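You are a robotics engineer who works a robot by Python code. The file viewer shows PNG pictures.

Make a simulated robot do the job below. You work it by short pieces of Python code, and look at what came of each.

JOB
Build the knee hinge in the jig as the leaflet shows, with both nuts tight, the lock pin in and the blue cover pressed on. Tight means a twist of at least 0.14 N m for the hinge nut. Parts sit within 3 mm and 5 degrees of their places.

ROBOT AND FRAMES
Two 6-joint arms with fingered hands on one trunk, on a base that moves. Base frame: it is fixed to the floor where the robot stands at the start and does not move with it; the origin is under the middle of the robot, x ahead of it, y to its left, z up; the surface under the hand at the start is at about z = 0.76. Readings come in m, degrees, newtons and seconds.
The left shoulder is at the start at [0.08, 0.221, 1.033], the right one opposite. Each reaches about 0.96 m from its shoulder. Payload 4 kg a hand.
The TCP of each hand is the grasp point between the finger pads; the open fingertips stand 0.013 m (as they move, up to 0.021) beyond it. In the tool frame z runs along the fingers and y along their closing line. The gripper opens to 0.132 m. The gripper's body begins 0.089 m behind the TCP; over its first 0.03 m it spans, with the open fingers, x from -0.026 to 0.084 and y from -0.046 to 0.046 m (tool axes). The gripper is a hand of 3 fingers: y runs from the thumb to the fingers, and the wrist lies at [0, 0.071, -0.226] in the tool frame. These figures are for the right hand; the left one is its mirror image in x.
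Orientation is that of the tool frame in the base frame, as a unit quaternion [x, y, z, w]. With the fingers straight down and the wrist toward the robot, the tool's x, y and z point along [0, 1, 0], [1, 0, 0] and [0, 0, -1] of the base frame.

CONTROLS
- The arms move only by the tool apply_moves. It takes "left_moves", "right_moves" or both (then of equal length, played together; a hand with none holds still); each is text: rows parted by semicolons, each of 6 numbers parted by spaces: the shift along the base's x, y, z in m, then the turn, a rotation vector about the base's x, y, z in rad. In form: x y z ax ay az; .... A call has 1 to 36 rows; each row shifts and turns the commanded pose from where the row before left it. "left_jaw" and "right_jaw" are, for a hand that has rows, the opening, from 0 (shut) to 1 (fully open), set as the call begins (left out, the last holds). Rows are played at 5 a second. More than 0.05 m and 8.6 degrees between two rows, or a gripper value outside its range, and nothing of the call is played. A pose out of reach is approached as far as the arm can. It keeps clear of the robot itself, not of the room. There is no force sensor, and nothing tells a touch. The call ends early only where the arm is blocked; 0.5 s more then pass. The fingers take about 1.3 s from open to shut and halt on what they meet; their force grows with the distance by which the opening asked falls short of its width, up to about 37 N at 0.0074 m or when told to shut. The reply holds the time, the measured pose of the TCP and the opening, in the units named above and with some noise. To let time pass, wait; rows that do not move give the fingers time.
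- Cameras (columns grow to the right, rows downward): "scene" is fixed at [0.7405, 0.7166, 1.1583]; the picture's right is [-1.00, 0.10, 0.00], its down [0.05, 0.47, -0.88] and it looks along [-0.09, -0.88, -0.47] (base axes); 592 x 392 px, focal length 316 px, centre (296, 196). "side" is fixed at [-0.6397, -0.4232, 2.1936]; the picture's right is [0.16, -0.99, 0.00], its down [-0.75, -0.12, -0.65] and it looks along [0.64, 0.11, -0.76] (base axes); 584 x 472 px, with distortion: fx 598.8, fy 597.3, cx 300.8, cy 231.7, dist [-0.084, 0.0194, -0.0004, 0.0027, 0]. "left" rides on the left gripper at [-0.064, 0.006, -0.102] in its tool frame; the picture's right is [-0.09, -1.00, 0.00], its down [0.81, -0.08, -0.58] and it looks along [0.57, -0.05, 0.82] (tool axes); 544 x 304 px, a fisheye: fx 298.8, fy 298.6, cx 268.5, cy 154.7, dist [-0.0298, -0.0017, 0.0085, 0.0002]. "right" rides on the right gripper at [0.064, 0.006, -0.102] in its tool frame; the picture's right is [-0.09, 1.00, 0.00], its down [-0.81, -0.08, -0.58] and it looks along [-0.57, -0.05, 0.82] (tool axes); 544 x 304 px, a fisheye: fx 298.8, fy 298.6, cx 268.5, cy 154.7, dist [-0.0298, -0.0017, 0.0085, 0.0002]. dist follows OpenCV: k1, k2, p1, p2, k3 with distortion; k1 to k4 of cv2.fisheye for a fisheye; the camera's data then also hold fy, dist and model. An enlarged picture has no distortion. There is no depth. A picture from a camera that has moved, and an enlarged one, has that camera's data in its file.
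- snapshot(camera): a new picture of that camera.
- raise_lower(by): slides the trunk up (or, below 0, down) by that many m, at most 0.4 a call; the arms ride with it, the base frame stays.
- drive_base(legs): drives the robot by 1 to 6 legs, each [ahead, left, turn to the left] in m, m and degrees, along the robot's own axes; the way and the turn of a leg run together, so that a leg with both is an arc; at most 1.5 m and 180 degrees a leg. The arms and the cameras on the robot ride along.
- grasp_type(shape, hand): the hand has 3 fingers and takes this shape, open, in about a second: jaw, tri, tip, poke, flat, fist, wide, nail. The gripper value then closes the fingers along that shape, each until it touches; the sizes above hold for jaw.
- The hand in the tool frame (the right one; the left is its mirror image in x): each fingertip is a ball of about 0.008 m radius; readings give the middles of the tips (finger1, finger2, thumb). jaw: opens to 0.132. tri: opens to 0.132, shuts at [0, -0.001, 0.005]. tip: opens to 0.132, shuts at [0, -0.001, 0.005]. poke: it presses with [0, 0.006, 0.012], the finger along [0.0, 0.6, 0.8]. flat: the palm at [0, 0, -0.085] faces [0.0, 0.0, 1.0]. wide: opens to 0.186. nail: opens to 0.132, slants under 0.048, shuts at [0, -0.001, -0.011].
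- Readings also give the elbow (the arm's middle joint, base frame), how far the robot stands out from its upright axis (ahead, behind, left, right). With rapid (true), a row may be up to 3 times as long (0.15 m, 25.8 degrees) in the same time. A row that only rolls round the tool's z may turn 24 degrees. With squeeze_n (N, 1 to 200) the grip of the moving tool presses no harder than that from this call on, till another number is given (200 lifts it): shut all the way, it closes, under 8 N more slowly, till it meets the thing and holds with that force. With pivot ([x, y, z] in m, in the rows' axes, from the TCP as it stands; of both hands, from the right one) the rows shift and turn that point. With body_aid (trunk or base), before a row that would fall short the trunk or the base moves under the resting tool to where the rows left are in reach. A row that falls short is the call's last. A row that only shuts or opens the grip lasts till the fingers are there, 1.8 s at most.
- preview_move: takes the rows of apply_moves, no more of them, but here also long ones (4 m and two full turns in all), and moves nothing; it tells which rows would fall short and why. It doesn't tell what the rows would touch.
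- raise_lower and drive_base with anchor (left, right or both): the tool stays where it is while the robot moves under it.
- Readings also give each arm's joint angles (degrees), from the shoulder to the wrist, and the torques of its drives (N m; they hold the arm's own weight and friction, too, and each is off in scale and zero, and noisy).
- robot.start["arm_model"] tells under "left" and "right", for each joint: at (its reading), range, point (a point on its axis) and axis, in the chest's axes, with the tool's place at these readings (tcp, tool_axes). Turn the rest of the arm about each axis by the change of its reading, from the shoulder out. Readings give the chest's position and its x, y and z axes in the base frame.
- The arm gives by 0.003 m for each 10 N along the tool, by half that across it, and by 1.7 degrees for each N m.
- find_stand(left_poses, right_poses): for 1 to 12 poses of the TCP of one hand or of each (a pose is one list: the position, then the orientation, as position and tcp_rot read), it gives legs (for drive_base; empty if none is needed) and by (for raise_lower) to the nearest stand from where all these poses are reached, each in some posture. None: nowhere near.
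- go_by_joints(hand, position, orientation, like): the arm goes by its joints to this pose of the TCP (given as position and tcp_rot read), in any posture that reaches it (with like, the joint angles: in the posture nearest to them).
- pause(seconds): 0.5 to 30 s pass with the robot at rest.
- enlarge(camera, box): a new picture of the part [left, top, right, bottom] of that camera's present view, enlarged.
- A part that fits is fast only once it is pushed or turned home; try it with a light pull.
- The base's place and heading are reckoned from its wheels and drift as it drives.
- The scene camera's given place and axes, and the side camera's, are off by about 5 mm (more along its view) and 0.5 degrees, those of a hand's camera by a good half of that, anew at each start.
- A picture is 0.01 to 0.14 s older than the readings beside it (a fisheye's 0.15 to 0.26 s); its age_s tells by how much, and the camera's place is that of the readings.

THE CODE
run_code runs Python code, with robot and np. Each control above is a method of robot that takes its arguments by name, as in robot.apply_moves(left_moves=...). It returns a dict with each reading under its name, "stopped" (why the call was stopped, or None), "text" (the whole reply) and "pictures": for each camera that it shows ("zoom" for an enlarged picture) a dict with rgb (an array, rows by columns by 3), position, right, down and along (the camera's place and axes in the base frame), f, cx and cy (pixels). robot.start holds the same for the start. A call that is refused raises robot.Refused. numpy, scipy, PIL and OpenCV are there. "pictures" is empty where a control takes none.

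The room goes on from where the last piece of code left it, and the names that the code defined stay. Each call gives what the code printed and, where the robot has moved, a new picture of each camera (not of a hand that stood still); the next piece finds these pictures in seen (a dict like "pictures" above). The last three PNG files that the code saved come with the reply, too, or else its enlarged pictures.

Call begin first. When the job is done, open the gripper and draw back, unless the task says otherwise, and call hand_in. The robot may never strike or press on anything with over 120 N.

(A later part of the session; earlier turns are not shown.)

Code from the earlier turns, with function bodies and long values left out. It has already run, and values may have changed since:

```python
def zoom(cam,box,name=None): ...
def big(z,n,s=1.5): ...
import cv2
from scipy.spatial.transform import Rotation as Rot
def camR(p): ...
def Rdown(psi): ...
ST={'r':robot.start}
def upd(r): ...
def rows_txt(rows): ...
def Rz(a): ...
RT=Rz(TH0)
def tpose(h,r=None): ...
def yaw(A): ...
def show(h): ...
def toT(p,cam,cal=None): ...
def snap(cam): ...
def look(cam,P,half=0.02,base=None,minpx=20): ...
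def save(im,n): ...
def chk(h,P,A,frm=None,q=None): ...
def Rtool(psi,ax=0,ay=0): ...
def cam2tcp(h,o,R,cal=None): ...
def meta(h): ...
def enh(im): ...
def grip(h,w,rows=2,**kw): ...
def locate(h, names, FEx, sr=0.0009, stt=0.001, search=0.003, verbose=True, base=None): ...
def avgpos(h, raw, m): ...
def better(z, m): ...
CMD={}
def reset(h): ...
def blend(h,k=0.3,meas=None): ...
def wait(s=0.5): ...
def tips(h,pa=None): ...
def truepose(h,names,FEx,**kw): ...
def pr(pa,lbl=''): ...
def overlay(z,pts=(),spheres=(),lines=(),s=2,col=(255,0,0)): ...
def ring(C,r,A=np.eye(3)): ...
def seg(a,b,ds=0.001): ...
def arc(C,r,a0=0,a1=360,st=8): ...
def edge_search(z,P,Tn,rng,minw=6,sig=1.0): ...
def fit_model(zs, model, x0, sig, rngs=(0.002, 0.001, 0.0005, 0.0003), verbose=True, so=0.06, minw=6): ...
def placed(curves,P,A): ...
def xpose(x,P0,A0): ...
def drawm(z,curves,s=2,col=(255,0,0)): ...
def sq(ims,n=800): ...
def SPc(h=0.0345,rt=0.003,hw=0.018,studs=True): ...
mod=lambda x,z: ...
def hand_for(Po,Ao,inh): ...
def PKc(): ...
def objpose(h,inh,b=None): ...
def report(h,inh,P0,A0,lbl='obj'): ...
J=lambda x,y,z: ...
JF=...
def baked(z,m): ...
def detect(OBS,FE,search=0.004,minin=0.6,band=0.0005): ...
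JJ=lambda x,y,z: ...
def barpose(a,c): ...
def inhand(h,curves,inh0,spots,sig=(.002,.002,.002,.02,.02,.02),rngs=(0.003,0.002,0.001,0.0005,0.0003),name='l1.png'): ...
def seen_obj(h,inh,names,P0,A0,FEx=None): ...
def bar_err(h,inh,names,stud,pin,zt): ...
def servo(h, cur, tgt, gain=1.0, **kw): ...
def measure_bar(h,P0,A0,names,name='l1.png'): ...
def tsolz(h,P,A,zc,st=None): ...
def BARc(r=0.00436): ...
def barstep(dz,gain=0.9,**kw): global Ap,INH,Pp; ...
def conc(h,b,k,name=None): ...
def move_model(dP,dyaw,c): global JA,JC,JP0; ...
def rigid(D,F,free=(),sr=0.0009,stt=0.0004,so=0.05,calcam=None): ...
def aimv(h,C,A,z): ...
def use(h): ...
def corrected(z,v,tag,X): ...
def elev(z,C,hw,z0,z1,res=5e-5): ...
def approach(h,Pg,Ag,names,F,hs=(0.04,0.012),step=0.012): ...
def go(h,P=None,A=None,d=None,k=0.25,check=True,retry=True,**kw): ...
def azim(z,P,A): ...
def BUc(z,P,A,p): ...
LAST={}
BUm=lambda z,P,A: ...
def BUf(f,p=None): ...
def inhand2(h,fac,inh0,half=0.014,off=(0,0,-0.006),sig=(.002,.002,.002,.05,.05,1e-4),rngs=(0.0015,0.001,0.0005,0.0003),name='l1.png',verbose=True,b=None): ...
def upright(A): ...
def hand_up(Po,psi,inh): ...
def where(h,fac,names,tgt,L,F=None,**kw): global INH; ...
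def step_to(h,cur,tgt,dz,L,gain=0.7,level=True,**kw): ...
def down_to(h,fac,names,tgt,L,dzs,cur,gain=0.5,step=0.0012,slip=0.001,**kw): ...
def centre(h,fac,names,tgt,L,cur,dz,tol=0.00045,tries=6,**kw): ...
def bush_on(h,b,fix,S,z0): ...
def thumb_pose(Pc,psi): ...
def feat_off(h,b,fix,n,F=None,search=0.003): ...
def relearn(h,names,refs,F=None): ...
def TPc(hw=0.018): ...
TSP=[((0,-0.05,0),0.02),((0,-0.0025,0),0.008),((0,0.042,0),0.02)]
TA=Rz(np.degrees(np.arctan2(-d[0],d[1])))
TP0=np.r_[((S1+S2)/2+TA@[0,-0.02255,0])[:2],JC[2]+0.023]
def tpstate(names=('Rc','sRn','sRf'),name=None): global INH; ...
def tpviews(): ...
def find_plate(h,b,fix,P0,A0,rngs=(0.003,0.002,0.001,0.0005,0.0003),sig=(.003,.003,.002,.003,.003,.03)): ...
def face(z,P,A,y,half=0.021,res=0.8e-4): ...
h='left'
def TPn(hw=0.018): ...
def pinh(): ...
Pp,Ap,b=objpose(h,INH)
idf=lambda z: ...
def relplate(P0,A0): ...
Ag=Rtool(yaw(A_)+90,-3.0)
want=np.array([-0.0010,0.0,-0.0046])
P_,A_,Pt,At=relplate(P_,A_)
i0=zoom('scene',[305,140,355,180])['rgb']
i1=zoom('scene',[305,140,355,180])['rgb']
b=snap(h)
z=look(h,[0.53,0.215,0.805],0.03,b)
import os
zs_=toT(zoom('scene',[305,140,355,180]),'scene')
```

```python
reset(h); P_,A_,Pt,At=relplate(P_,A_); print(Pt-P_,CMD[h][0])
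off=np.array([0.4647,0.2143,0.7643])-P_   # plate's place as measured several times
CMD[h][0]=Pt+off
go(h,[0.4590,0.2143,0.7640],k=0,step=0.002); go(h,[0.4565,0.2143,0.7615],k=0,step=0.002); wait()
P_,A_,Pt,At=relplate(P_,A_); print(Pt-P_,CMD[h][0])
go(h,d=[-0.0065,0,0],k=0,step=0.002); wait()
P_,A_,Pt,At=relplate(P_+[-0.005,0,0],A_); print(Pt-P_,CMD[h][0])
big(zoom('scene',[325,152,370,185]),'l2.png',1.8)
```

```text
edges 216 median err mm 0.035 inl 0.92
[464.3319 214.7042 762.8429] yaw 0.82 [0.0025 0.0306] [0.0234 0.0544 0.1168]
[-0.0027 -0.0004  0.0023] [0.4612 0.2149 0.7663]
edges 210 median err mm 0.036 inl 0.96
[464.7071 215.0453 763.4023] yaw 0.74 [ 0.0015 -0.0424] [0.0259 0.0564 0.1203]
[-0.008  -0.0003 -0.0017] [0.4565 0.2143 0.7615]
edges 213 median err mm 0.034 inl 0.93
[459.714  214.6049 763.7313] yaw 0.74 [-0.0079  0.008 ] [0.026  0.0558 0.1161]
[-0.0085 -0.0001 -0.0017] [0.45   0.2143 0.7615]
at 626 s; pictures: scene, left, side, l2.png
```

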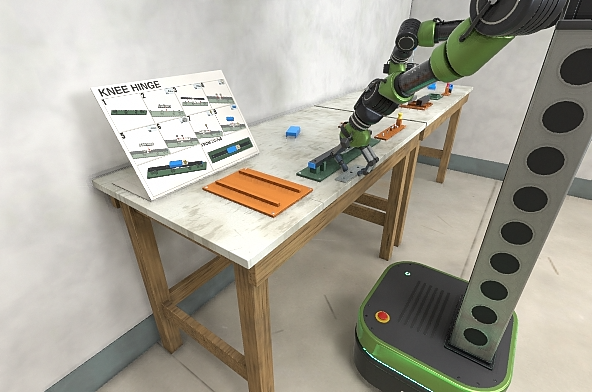

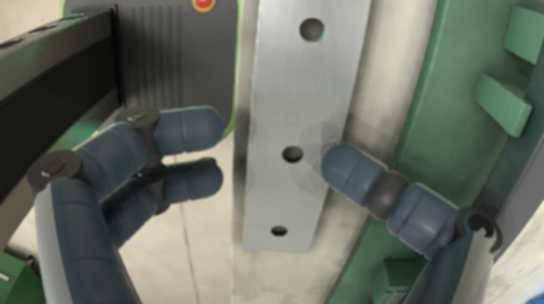

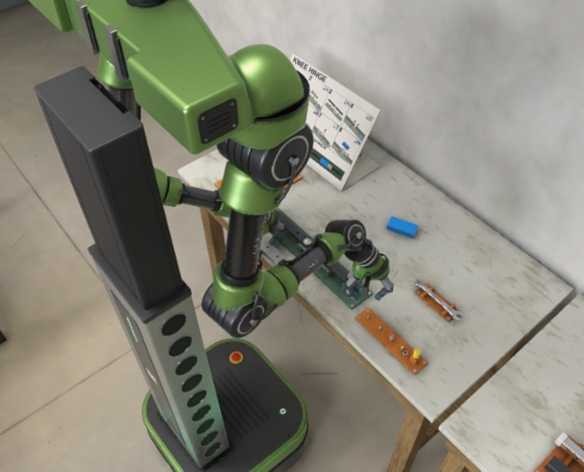

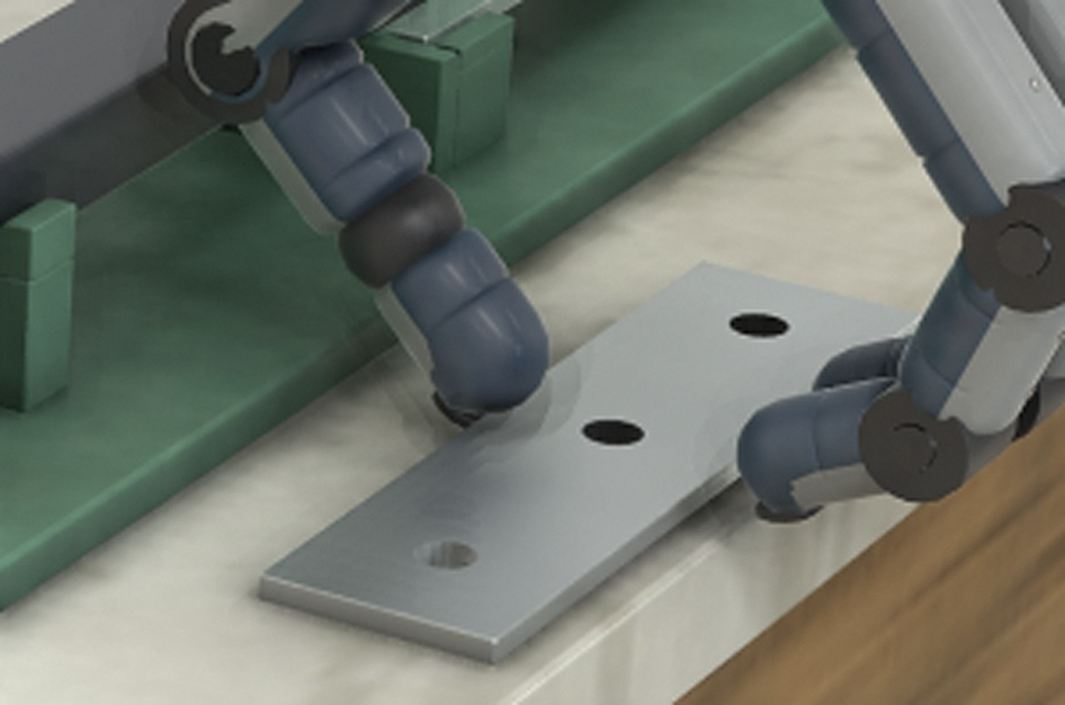

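```python
Ag=Rtool(180.75,0)
go(h,[0.4575,0.2143,0.7655],Ag,k=0,step=0.004,astep=1.5); wait()
P_,A_,Pt,At=relplate(P_,A_); print(Pt-P_,CMD[h][0],np.degrees(At[:2,2]))
want=np.array([-0.0008,0.0,-0.0052])
go(h,d=(P_+want-Pt),k=0,step=0.002); wait()
P_,A_,Pt,At=relplate(P_,A_); print(Pt-P_,CMD[h][0],np.degrees(At[:2,2]))
i1=zoom('scene',[325,152,370,185])['rgb']
grip(h,0.0,rows=1,squeeze_n=10)
go(h,d=[0,0,0.006],step=0.003,k=0); print(ST['r']['left_fingertips'],ST['r']['left_width'])
INH=(np.array([0.0003,-0.0018,-0.0044]),Rdown(180).T); INH=inhand(h,TPc(),INH,TSP); pinh()
save(np.hstack([i1,zoom('scene',[325,152,370,185])['rgb']]),'l2.png')
```

```text
edges 216 median err mm 0.037 inl 0.91
[460.4829 213.4546 765.0989] yaw 0.70 [-0.0157  0.0627] [0.0258 0.0549 0.1177]
[-0.0016 -0.      0.0015] [0.4575 0.2143 0.7655] [0.0988 0.0437]
edges 216 median err mm 0.038 inl 0.92
[459.6989 214.4679 764.7197] yaw 0.76 [-0.0196  0.0415] [0.0256 0.0574 0.1164]
[-0.0013  0.0002 -0.0052] [0.4583 0.2143 0.7588] [0.031  0.0642]
[[-0.0119, 0.0206, -0.0106], [0.0121, 0.0207, -0.0105], [-0.0006, -0.0211, -0.0116]] 0.0253
edges 380 median err mm 0.016 inl 0.98
inhand change [ 0.47  0.26 -0.31] [-0.15  1.67 -0.07] sd [0.02 0.04 0.07] [0.05 0.25 0.02]
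INH [ 0.05 -2.27 -4.09] [-0.12  1.67 -0.07] w 0.0253
at 631 s; pictures: scene, left, side, l2.png
```

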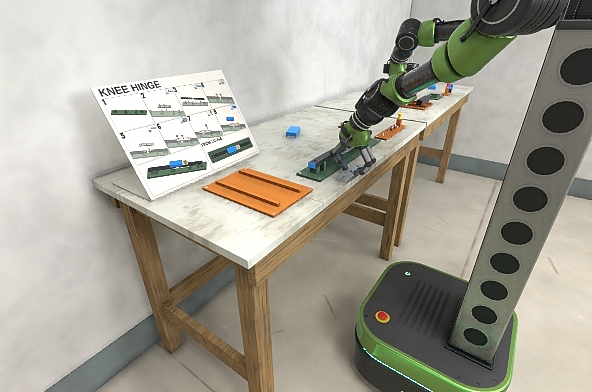

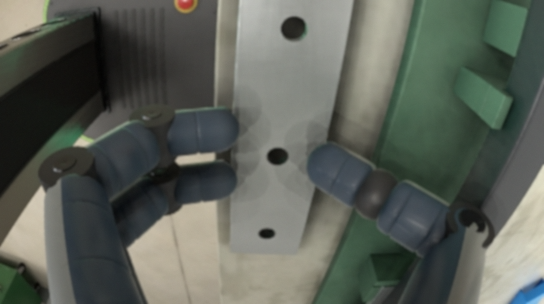

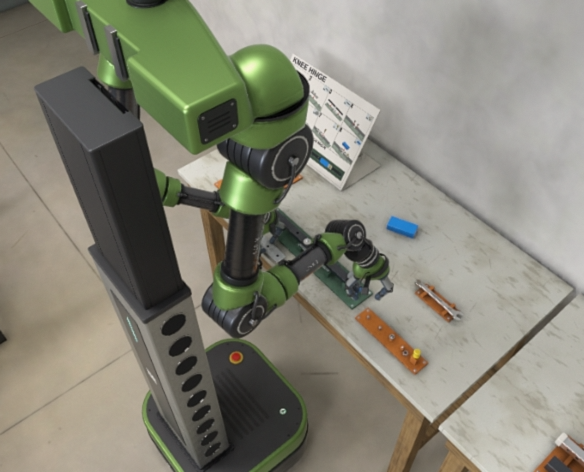

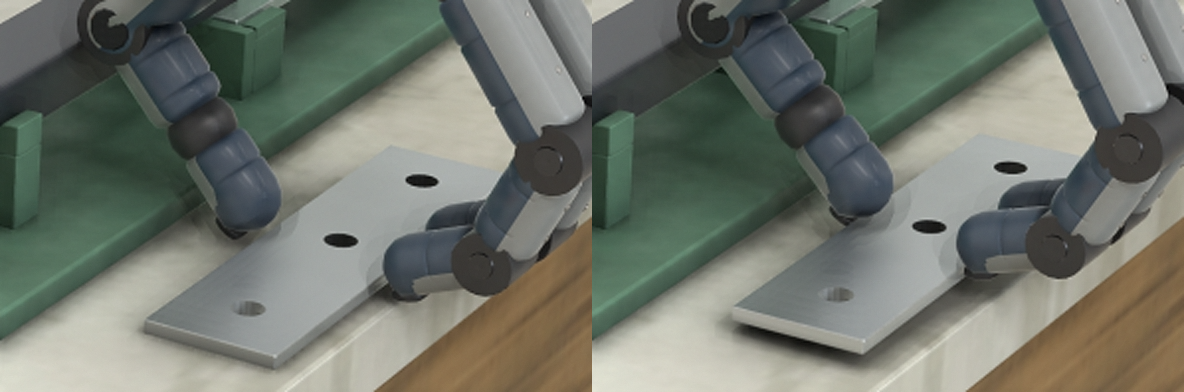

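```python
def path(h,pts,A=None,**kw):
    # several straight pieces in one call: pts = [(target, rows), ...]
    P0,A0=CMD[h]; rows=[]; tot=sum(n for _,n in pts); w=np.zeros(3) if A is None else RT@Rot.from_matrix(A@A0.T).as_rotvec()/tot
    for P,n in pts:
        rows+=[np.r_[RT@(np.array(P)-P0)/n,w]]*n; P0=np.array(P,float)
    if 'jaw' in kw: kw[h+'_jaw']=kw.pop('jaw')
    r=upd(robot.apply_moves(**{h+'_moves':rows_txt(rows)},**kw)); CMD[h]=[P0,A0 if A is None else A]
    Pm,Am=tpose(h)
    if r['stopped'] or np.linalg.norm(Pm-P0)>0.003: print('!! off',(Pm-P0)*1e3,r['stopped'])
    return r
Pc=CMD[h][0].copy(); Ph,Ah=hand_for([0.5451,0.2160,0.8125],Rz(0.4),INH); print(Ph,chk(h,Ph,Ah))
path(h,[(Pc+[0,0,0.004],1),(Pc+[0.002,0,0.028],3),([Pc[0]+0.015,Pc[1],Ph[2]+0.003],3),(Ph+[-0.008,0,0.002],4),(Ph,2)],A=Ah)
INH=inhand(h,TPc(),INH,TSP,rngs=(0.002,0.001,0.0005,0.0003)); pinh()
Pp,Ap,b=objpose(h,INH); print(Pp,np.degrees(Rot.from_matrix(Ap).as_rotvec()))
big(zoom('scene',[305,135,365,180]),'l2.png',1.6)
```

```text
[0.5429 0.216  0.8083] (np.float64(27.5), array([ -19.6,  -13. ,    0. ,   83.3,  -24.3,  -32.8, -144.5]), np.float64(1.182))
edges 388 median err mm 0.015 inl 1.00
inhand change [-0.21  0.02  0.06] [ 0.09 -0.71 -0.  ] sd [0.02 0.04 0.07] [0.05 0.21 0.02]
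INH [ 0.03 -2.07 -4.16] [-0.03  0.95 -0.07] w 0.0253
[0.5444 0.2162 0.8124] [-0.0598 -0.6761  0.2518]
at 634 s; pictures: scene, left, side, l2.png
```

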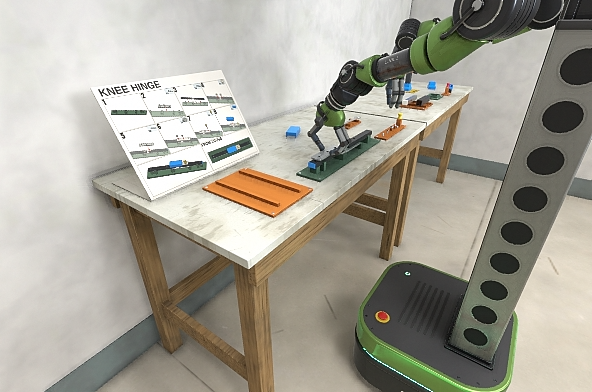

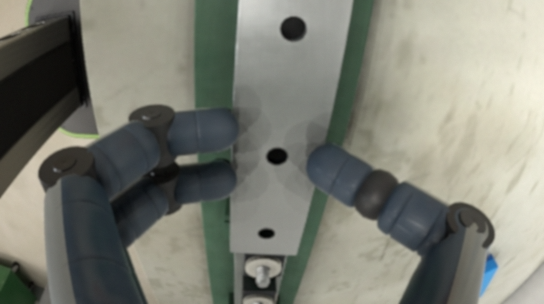

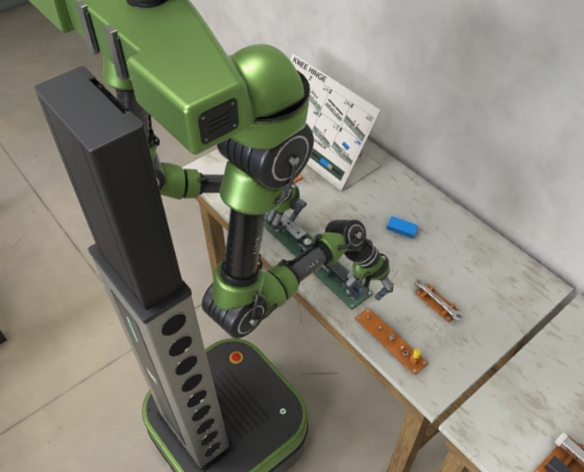

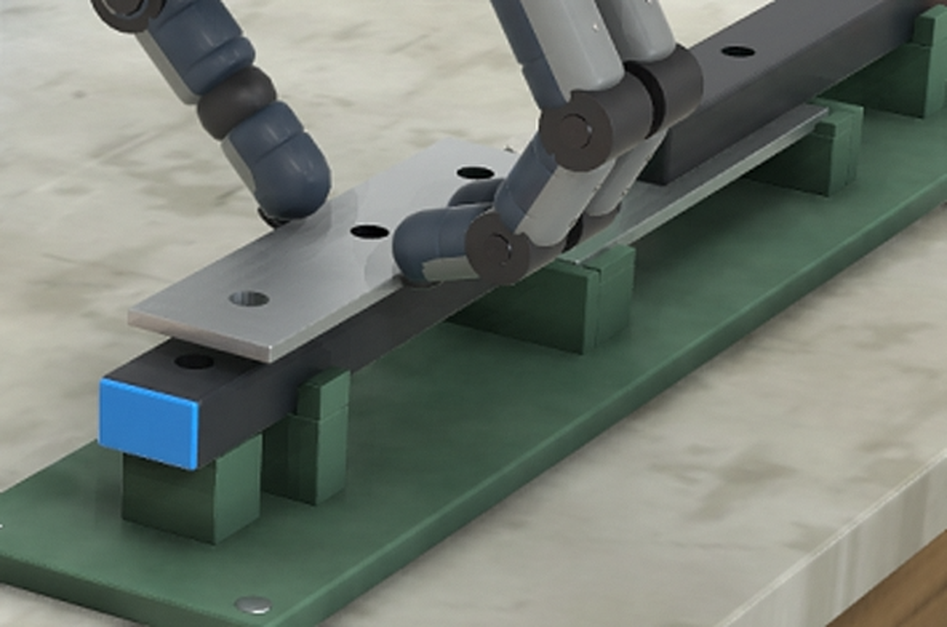

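```python
S1=JF['st1'][0]; S2=JF['st2'][0]
Ph,Ah=hand_for(np.r_[TP0[:2],0.8262],TA,INH); Ph=Ph+(CMD[h][0]-cam2tcp(h,b['position'],camR(b))[0])*0.5; print(Ph,chk(h,Ph,Ah))
Pc=CMD[h][0].copy()
path(h,[([Pc[0],Pc[1],Ph[2]+0.003],3),([Ph[0],Pc[1]-0.008,Ph[2]+0.004],1),(Ph+[0,0.010,0.004],7),(Ph,2)],A=Ah); wait()
Pp,Ap=tpstate(); pinh(); tpviews()
b=LAST['b']; save(cv2.resize(b['rgb'],None,fx=2.2,fy=2.2,interpolation=cv2.INTER_CUBIC),'l3.png')
```

```text
[0.5443 0.078  0.8221] (np.float64(36.6), array([ -42.2,   -2.9,    0. ,   76.3,  -36.9,  -47.3, -118.5]), np.float64(1.179))
edges 388 median err mm 0.014 inl 1.00
inhand change [-0.7  -0.01  0.14] [ 0.1  -2.04  0.01] sd [0.02 0.04 0.07] [0.05 0.19 0.02]
loc ['Rc', 'sRn', 'sRf'] rot [ 0.16 -0.06  0.02] t [-1.36 -0.71  0.19] res [0.07 0.04 0.02]
h1 [-1.88  1.18 15.74] h2 [-1.73  1.1  15.92] [-0.18 -1.94  0.17]
INH [ 0.03 -1.37 -4.3 ] [ 0.04 -1.08 -0.08] w 0.0264
at 638 s; pictures: scene, left, side, l1.png, l2.png, l3.png
```

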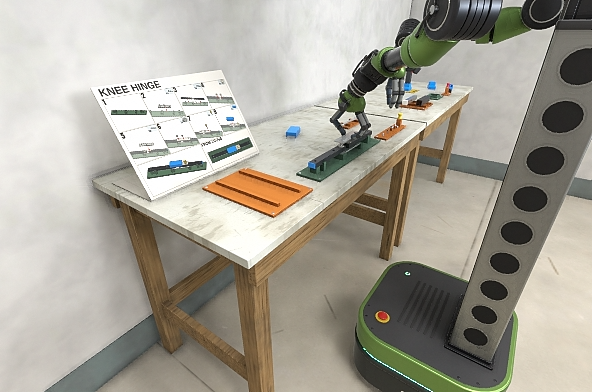

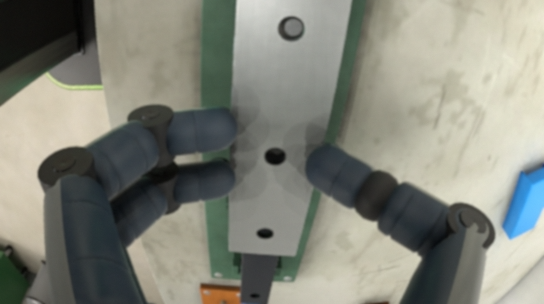

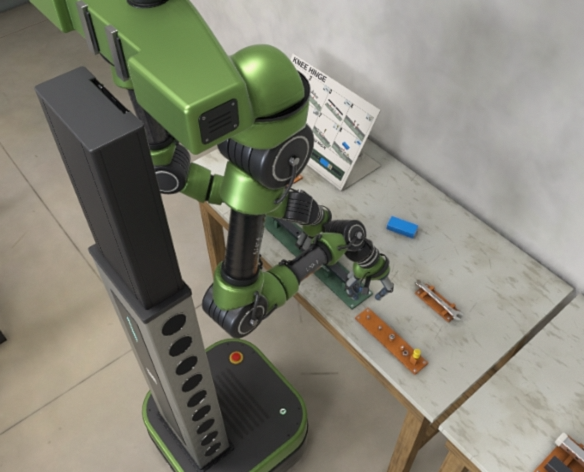

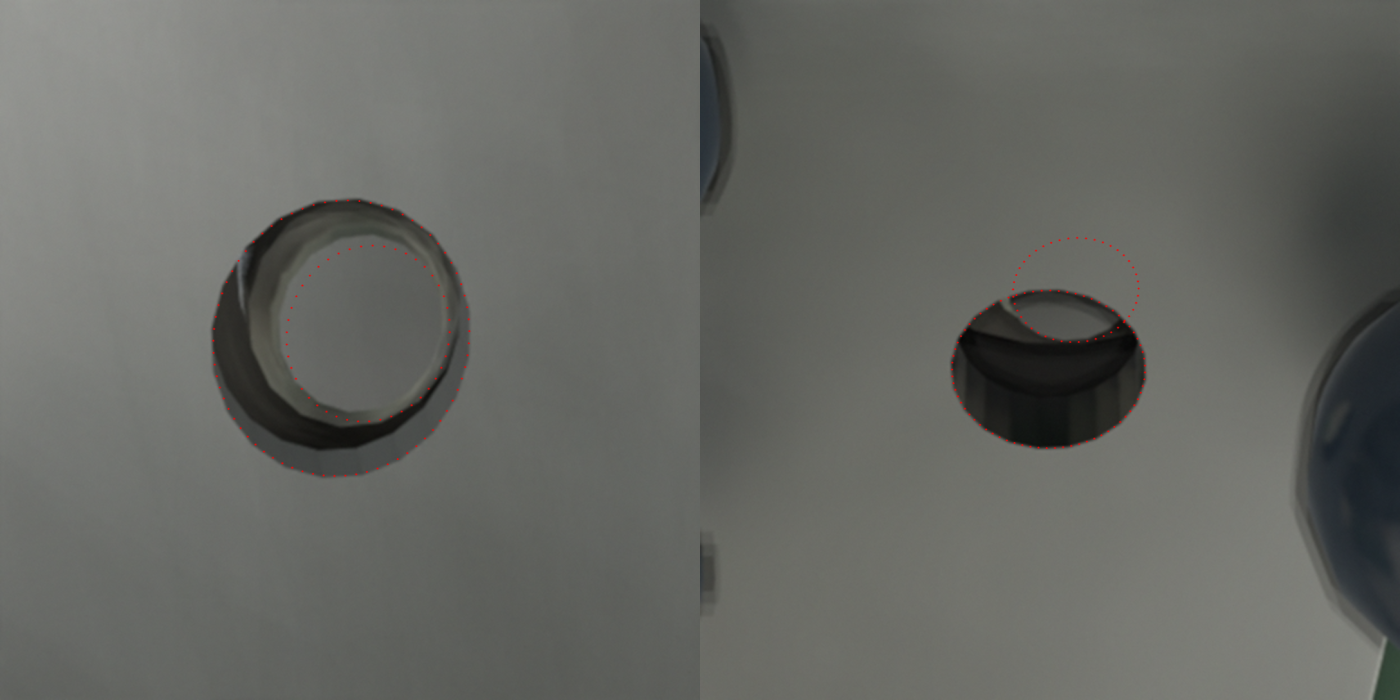

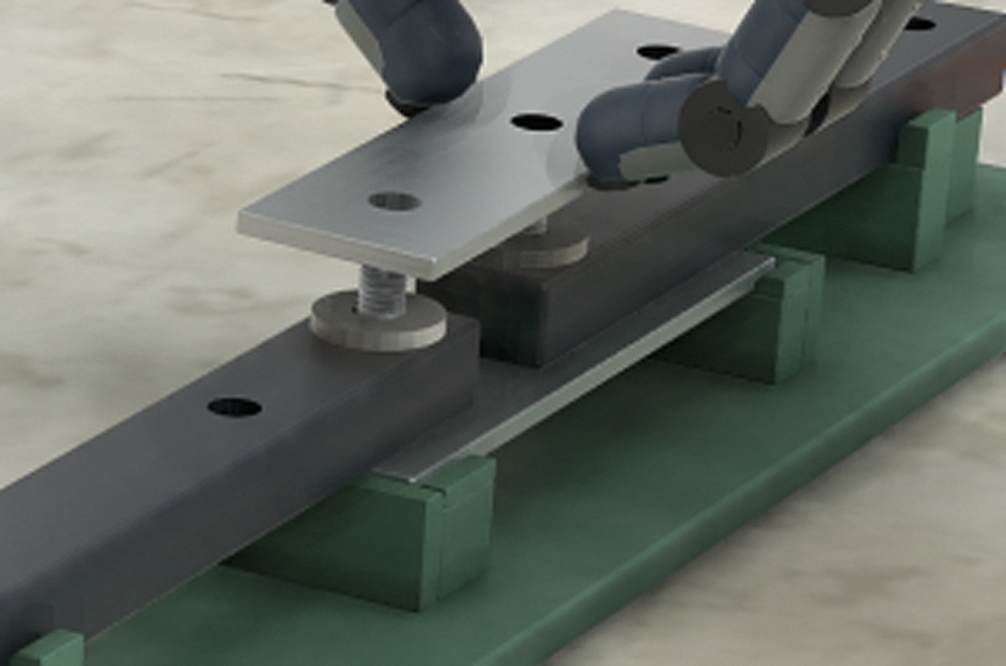

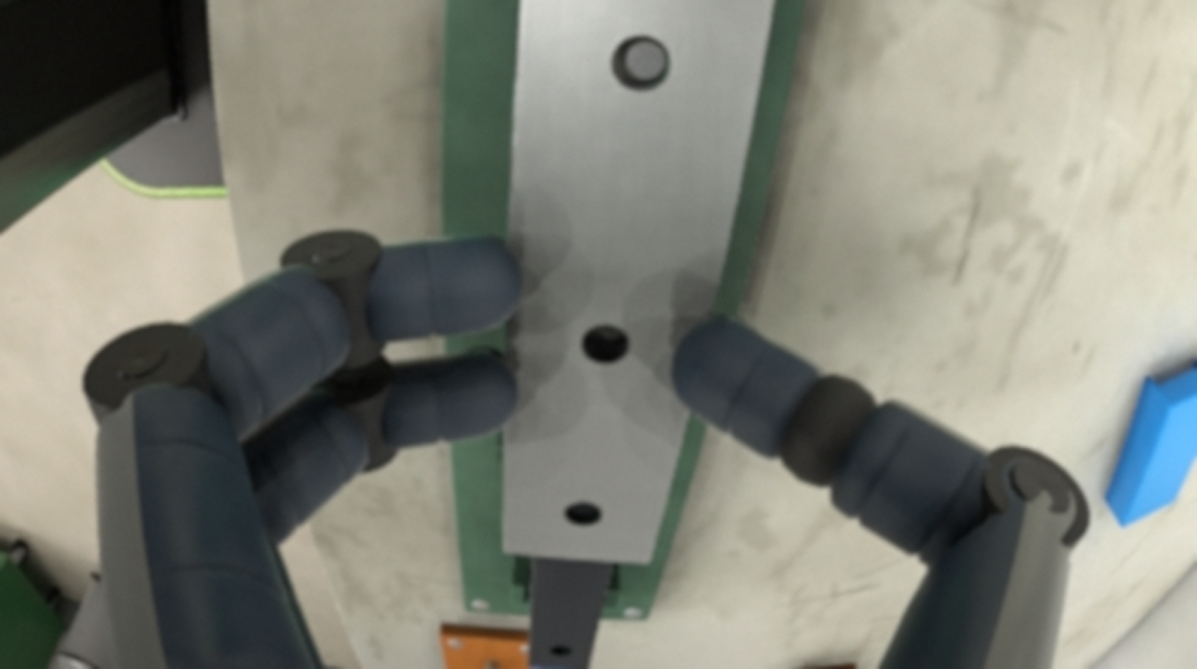

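```python
NM=('st1','Rc','sRn','sRf')
Pp,Ap=tpstate(NM)
servo(h,(Pp,Ap),(TP0+[0,0,0.0128],Rot.from_euler('y',-0.8,degrees=True).as_matrix()@TA),n=1); wait()
Pp,Ap=tpstate(NM); pinh(); tpviews()
```

```text
edges 388 median err mm 0.015 inl 1.00
inhand change [-0.02 -0.   -0.03] [-0.03 -0.04  0.02] sd [0.02 0.04 0.07] [0.05 0.19 0.02]
loc ['Rc', 'sRn', 'sRf'] rot [ 0.16 -0.05  0.02] t [-1.34 -0.74  0.19] res [0.07 0.04 0.02]
h1 [-1.9   1.15 15.69] h2 [-1.74  1.07 15.89] [-0.2  -1.98  0.19]
edges 387 median err mm 0.014 inl 0.99
inhand change [ 0.07 -0.01 -0.08] [ 0.06  0.32 -0.02] sd [0.02 0.04 0.07] [0.05 0.19 0.02]
loc ['Rc', 'sRn', 'sRf'] rot [0.16 0.04 0.09] t [-2.48 -0.04  0.37] res [0.07 0.03 0.06]
h1 [ 0.07  0.12 12.32] h2 [-0.26  0.04 11.96] [ 0.41 -0.63 -0.38]
INH [ 0.04 -1.43 -4.19] [ 0.07 -0.8  -0.09] w 0.0261
at 639 s; pictures: scene, left, side, l1.png, l2.png
```

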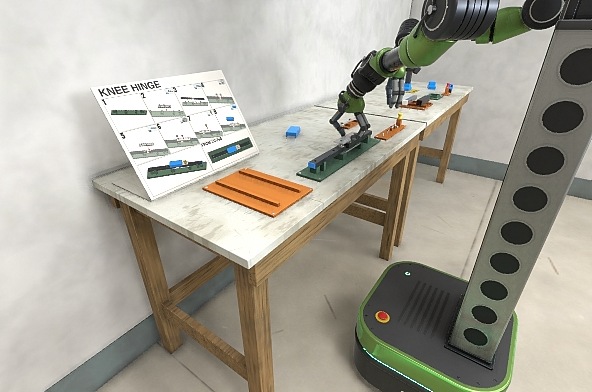

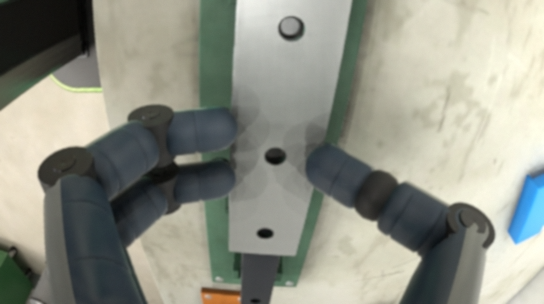

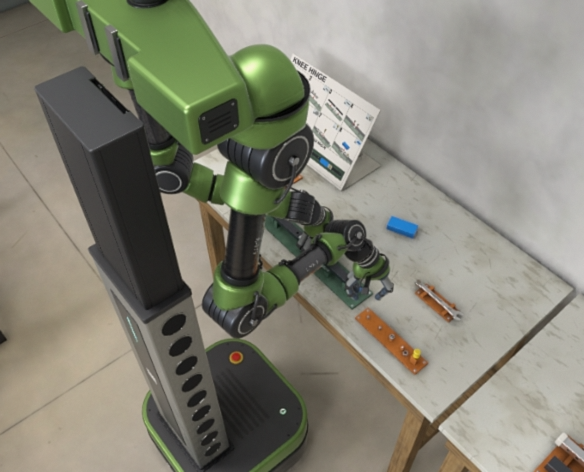

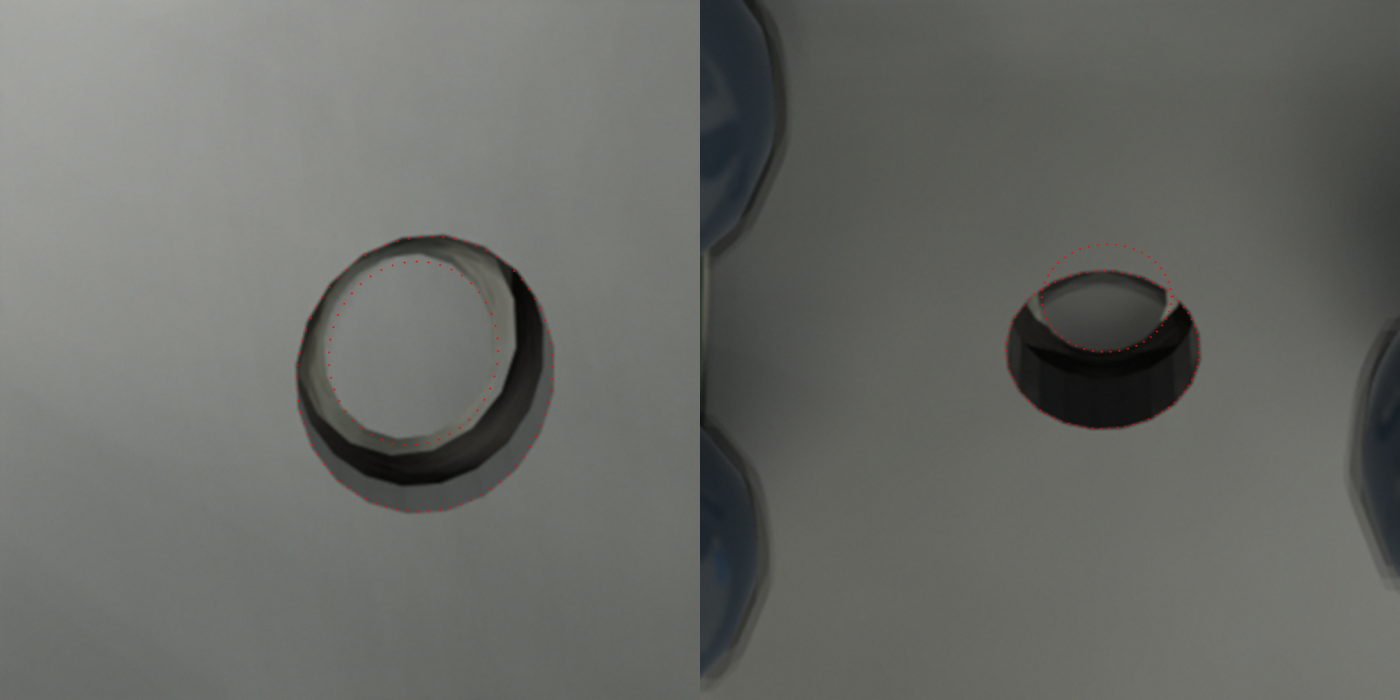

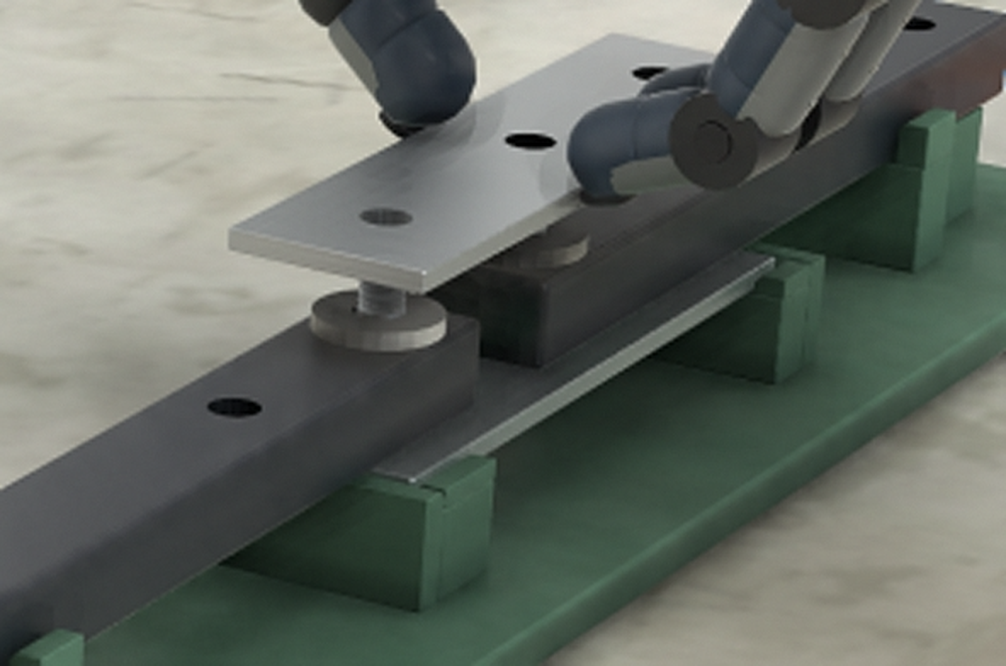

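```python
for dz in (0.003,0.004,0.0035):
    z0=INH[0][2]
    go(h,d=[0,0,-dz],k=0,step=0.0015); wait()
    Pp,Ap=tpstate(NM); pinh()
    if abs(INH[0][2]-z0)>0.0006 or abs(np.degrees(Rot.from_matrix(Ap@TA.T).as_rotvec())[0])>1.2: print('caught?'); break
tpviews()
```

```text
edges 388 median err mm 0.013 inl 0.99
inhand change [-0.03 -0.   -0.01] [0.85 0.02 0.04] sd [0.02 0.04 0.07] [0.05 0.19 0.02]
loc ['sRn', 'sRf'] rot [-0.02  0.07 -0.01] t [-1.5  -0.45  0.29] res [0.01 0.01]
h1 [ 0.73 -0.37 10.75] h2 [ 0.42 -0.44  9.69] [ 1.21 -0.54 -0.36]
INH [ 0.04 -1.4  -4.18] [ 0.92 -0.79 -0.05] w 0.0261
caught?
at 641 s; pictures: scene, side, l1.png, l2.png
```

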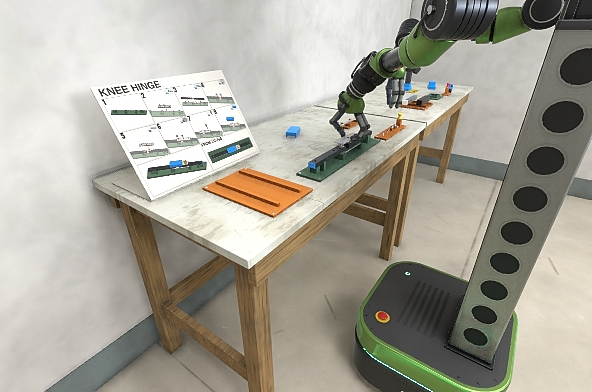

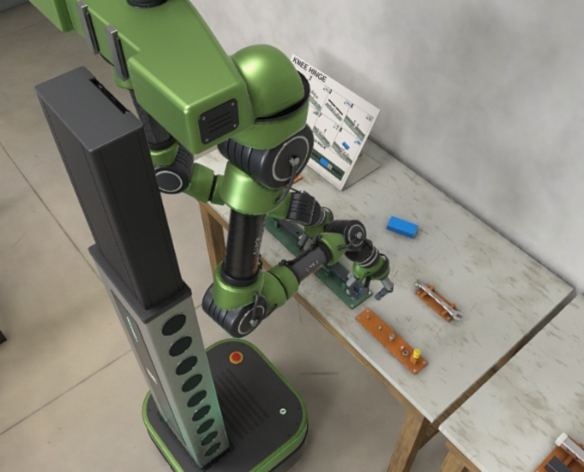

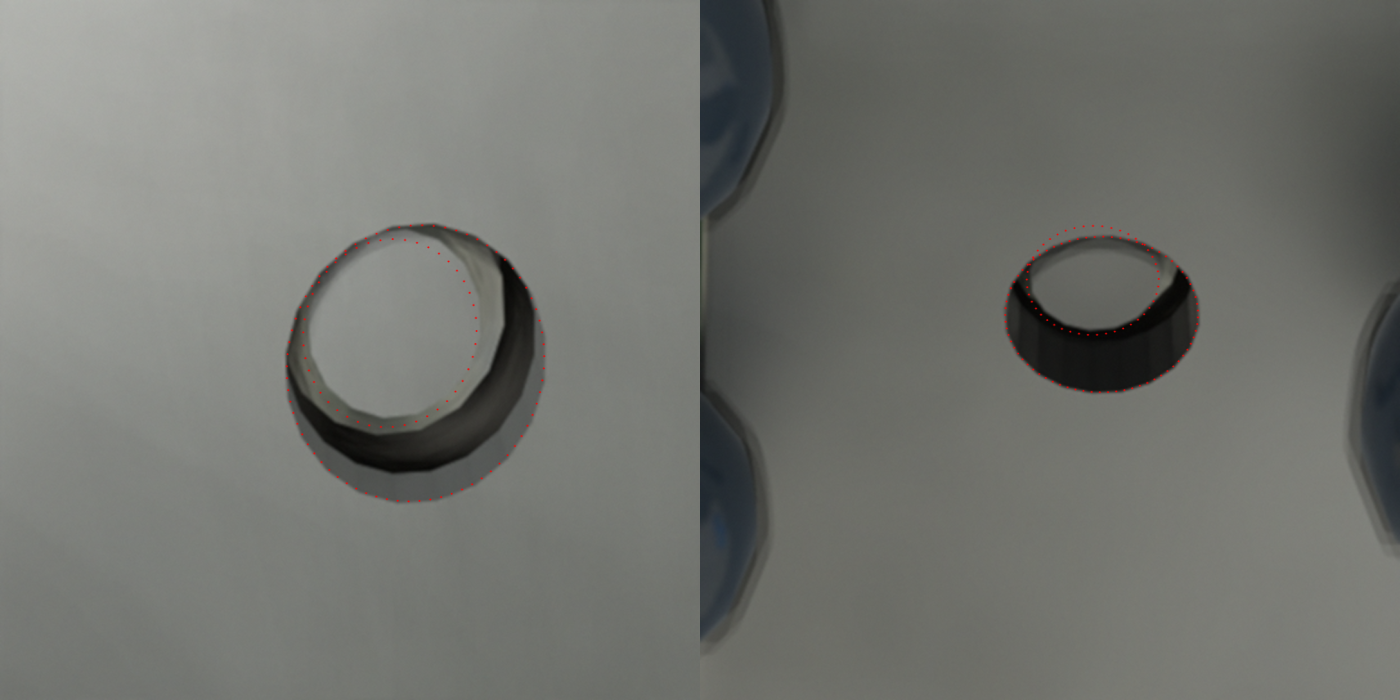

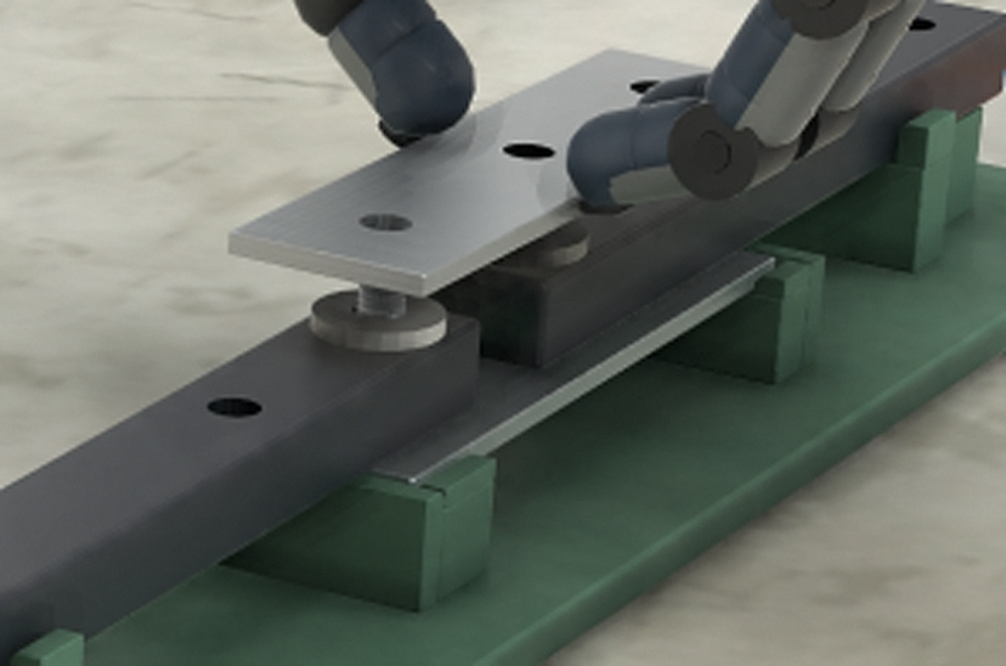

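```python
go(h,d=[-0.0006,0.0007,0],k=0,n=1); wait()
Pp,Ap=tpstate(NM); pinh(); tpviews()
```

```text
edges 388 median err mm 0.014 inl 1.00
inhand change [ 0.02 -0.01 -0.05] [-0.33  0.11 -0.03] sd [0.02 0.04 0.07] [0.05 0.2  0.02]
loc ['st1', 'sRn', 'sRf'] rot [0.05 0.   0.04] t [ 0.08 -1.43 -0.15] res [0.01 0.04 0.04]
h1 [0.19 0.42 9.29] h2 [-0.17  0.34  8.56] [ 0.84 -0.42 -0.41]
INH [ 0.05 -1.42 -4.13] [ 0.59 -0.68 -0.08] w 0.026
at 642 s; pictures: scene, side, l1.png, l2.png
```

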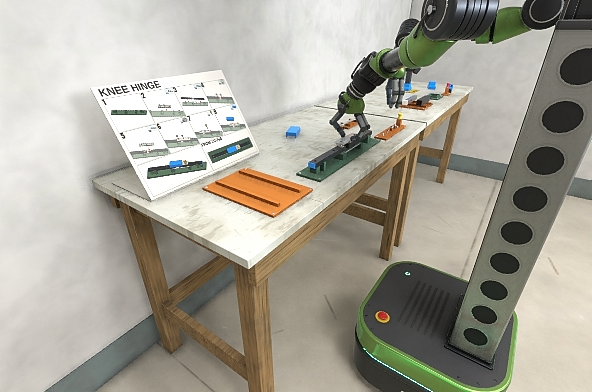

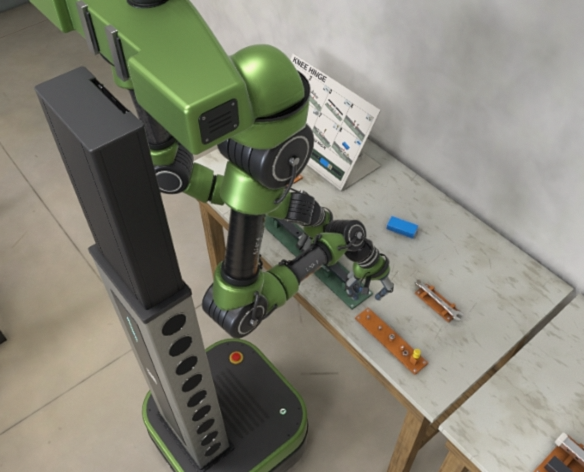

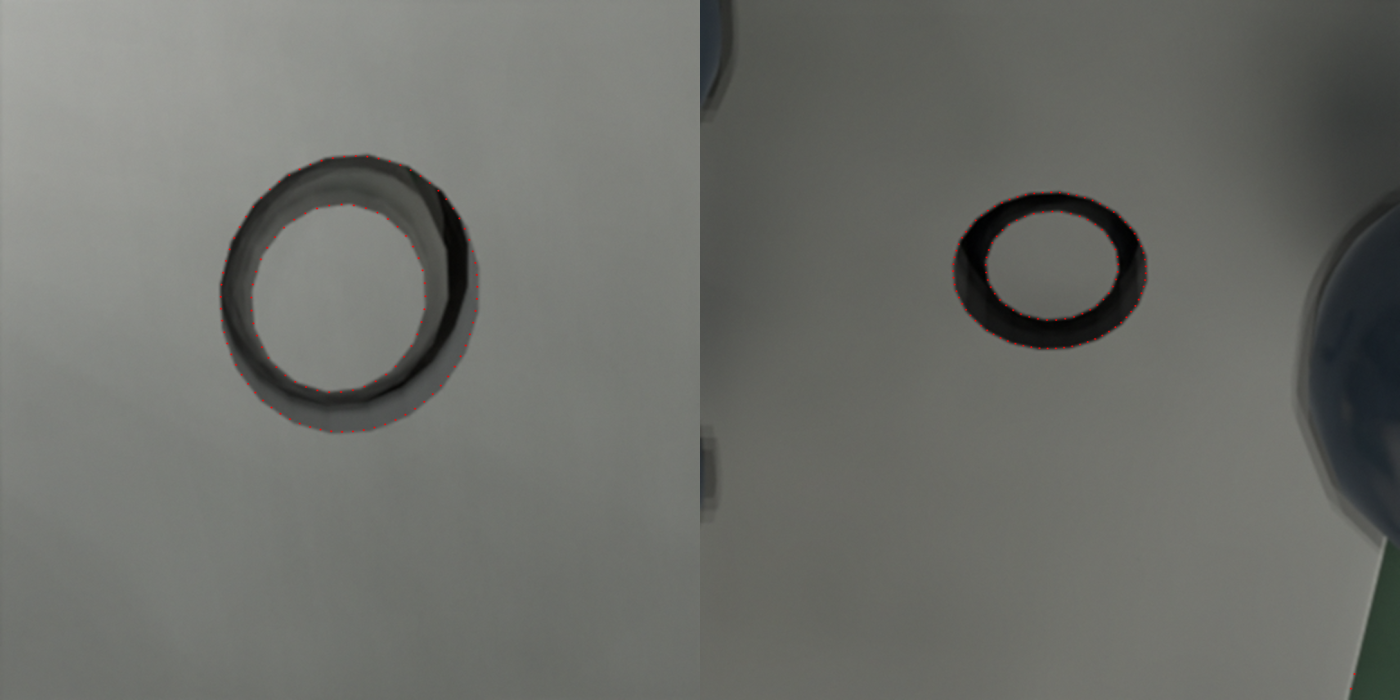

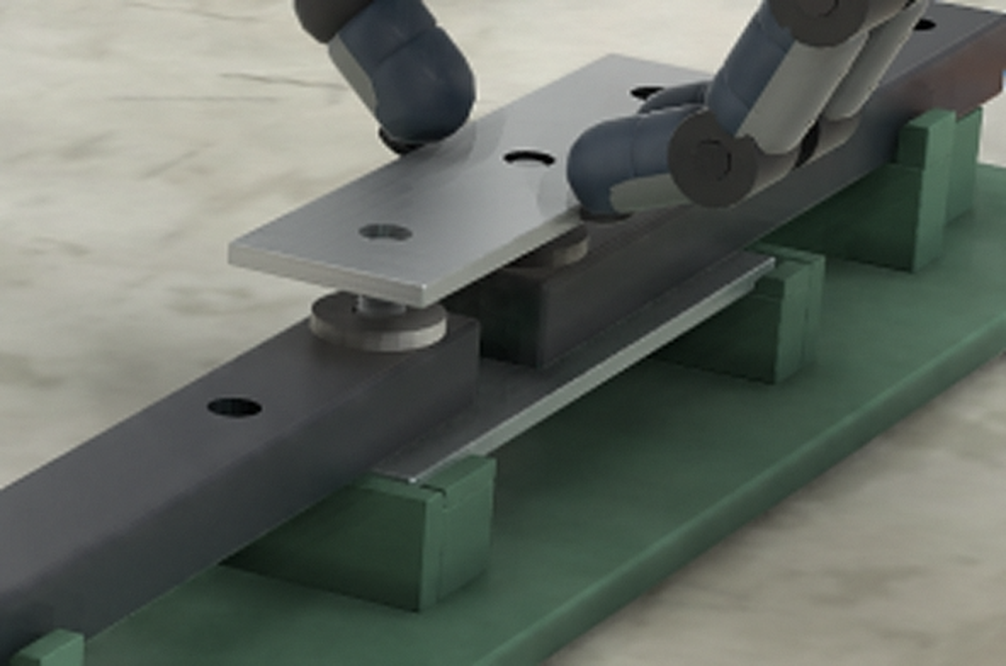

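```python
NM=('st1','st2','Rc','sRn','sRf')
for i in range(4):
    z0=INH[0][2]; gap=Pp[2]-TP0[2]
    if gap<0.0006: break
    dz=min(0.003,gap); w=Rot.from_matrix(Ap@TA.T).as_rotvec()
    tgtA=Rot.from_rotvec([0,w[1],w[2]*0.5]).as_matrix()@TA
    tP=Pp+(TP0-Pp)*0.4; tP[2]=Pp[2]-dz
    servo(h,(Pp,Ap),(tP,tgtA),n=2); wait()
    Pp,Ap=tpstate(NM); pinh()
    if abs(INH[0][2]-z0)>0.0006 or abs(np.degrees(Rot.from_matrix(Ap@TA.T).as_rotvec())[0])>1.5: print('caught?'); break
tpviews()
```

```text
edges 388 median err mm 0.017 inl 0.98
inhand change [ 0.52  0.02 -0.29] [0.12 1.39 0.02] sd [0.02 0.04 0.07] [0.05 0.19 0.02]
loc ['st1', 'st2', 'sRn', 'sRf'] rot [0.07 0.02 0.02] t [-0.68 -1.59  1.2 ] res [0.01 0.01 0.04 0.04]
h1 [ 0.43 -0.19  5.9 ] h2 [ 0.59 -0.27  5.81] [0.08 1.14 0.18]
INH [ 0.04 -1.94 -3.84] [ 0.72  0.7  -0.05] w 0.025
edges 368 median err mm 0.017 inl 0.89
inhand change [ 0.21 -0.04 -0.09] [-0.01  0.38  0.01] sd [0.02 0.05 0.08] [0.06 0.19 0.02]
loc ['st1', 'st2', 'sRn', 'sRf'] rot [0.07 0.02 0.05] t [-0.06 -1.49  0.61] res [0.02 0.02 0.04 0.05]
h1 [-0.2  -0.58  2.81] h2 [-0.04 -0.66  2.72] [0.09 1.52 0.18]
INH [ 0.08 -2.15 -3.75] [ 0.72  1.08 -0.04] w 0.025
edges 358 median err mm 0.019 inl 0.86
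inhand change [-0.09  0.05  0.34] [ 0.34 -0.58 -0.01] sd [0.02 0.06 0.08] [0.06 0.2  0.02]
loc ['st1', 'st2', 'sRn', 'sRf'] rot [ 0.11 -0.06  0.09] t [-0.63 -1.67 -1.22] res [0.01 0.02 0.03 0.04]
h1 [ 0.09 -0.13  0.25] h2 [-0.18 -0.22  0.16] [ 0.09  0.69 -0.31]
INH [ 0.03 -2.07 -4.1 ] [ 1.07  0.5  -0.05] w 0.0254
at 645 s; pictures: scene, left, side, l1.png, l2.png
```

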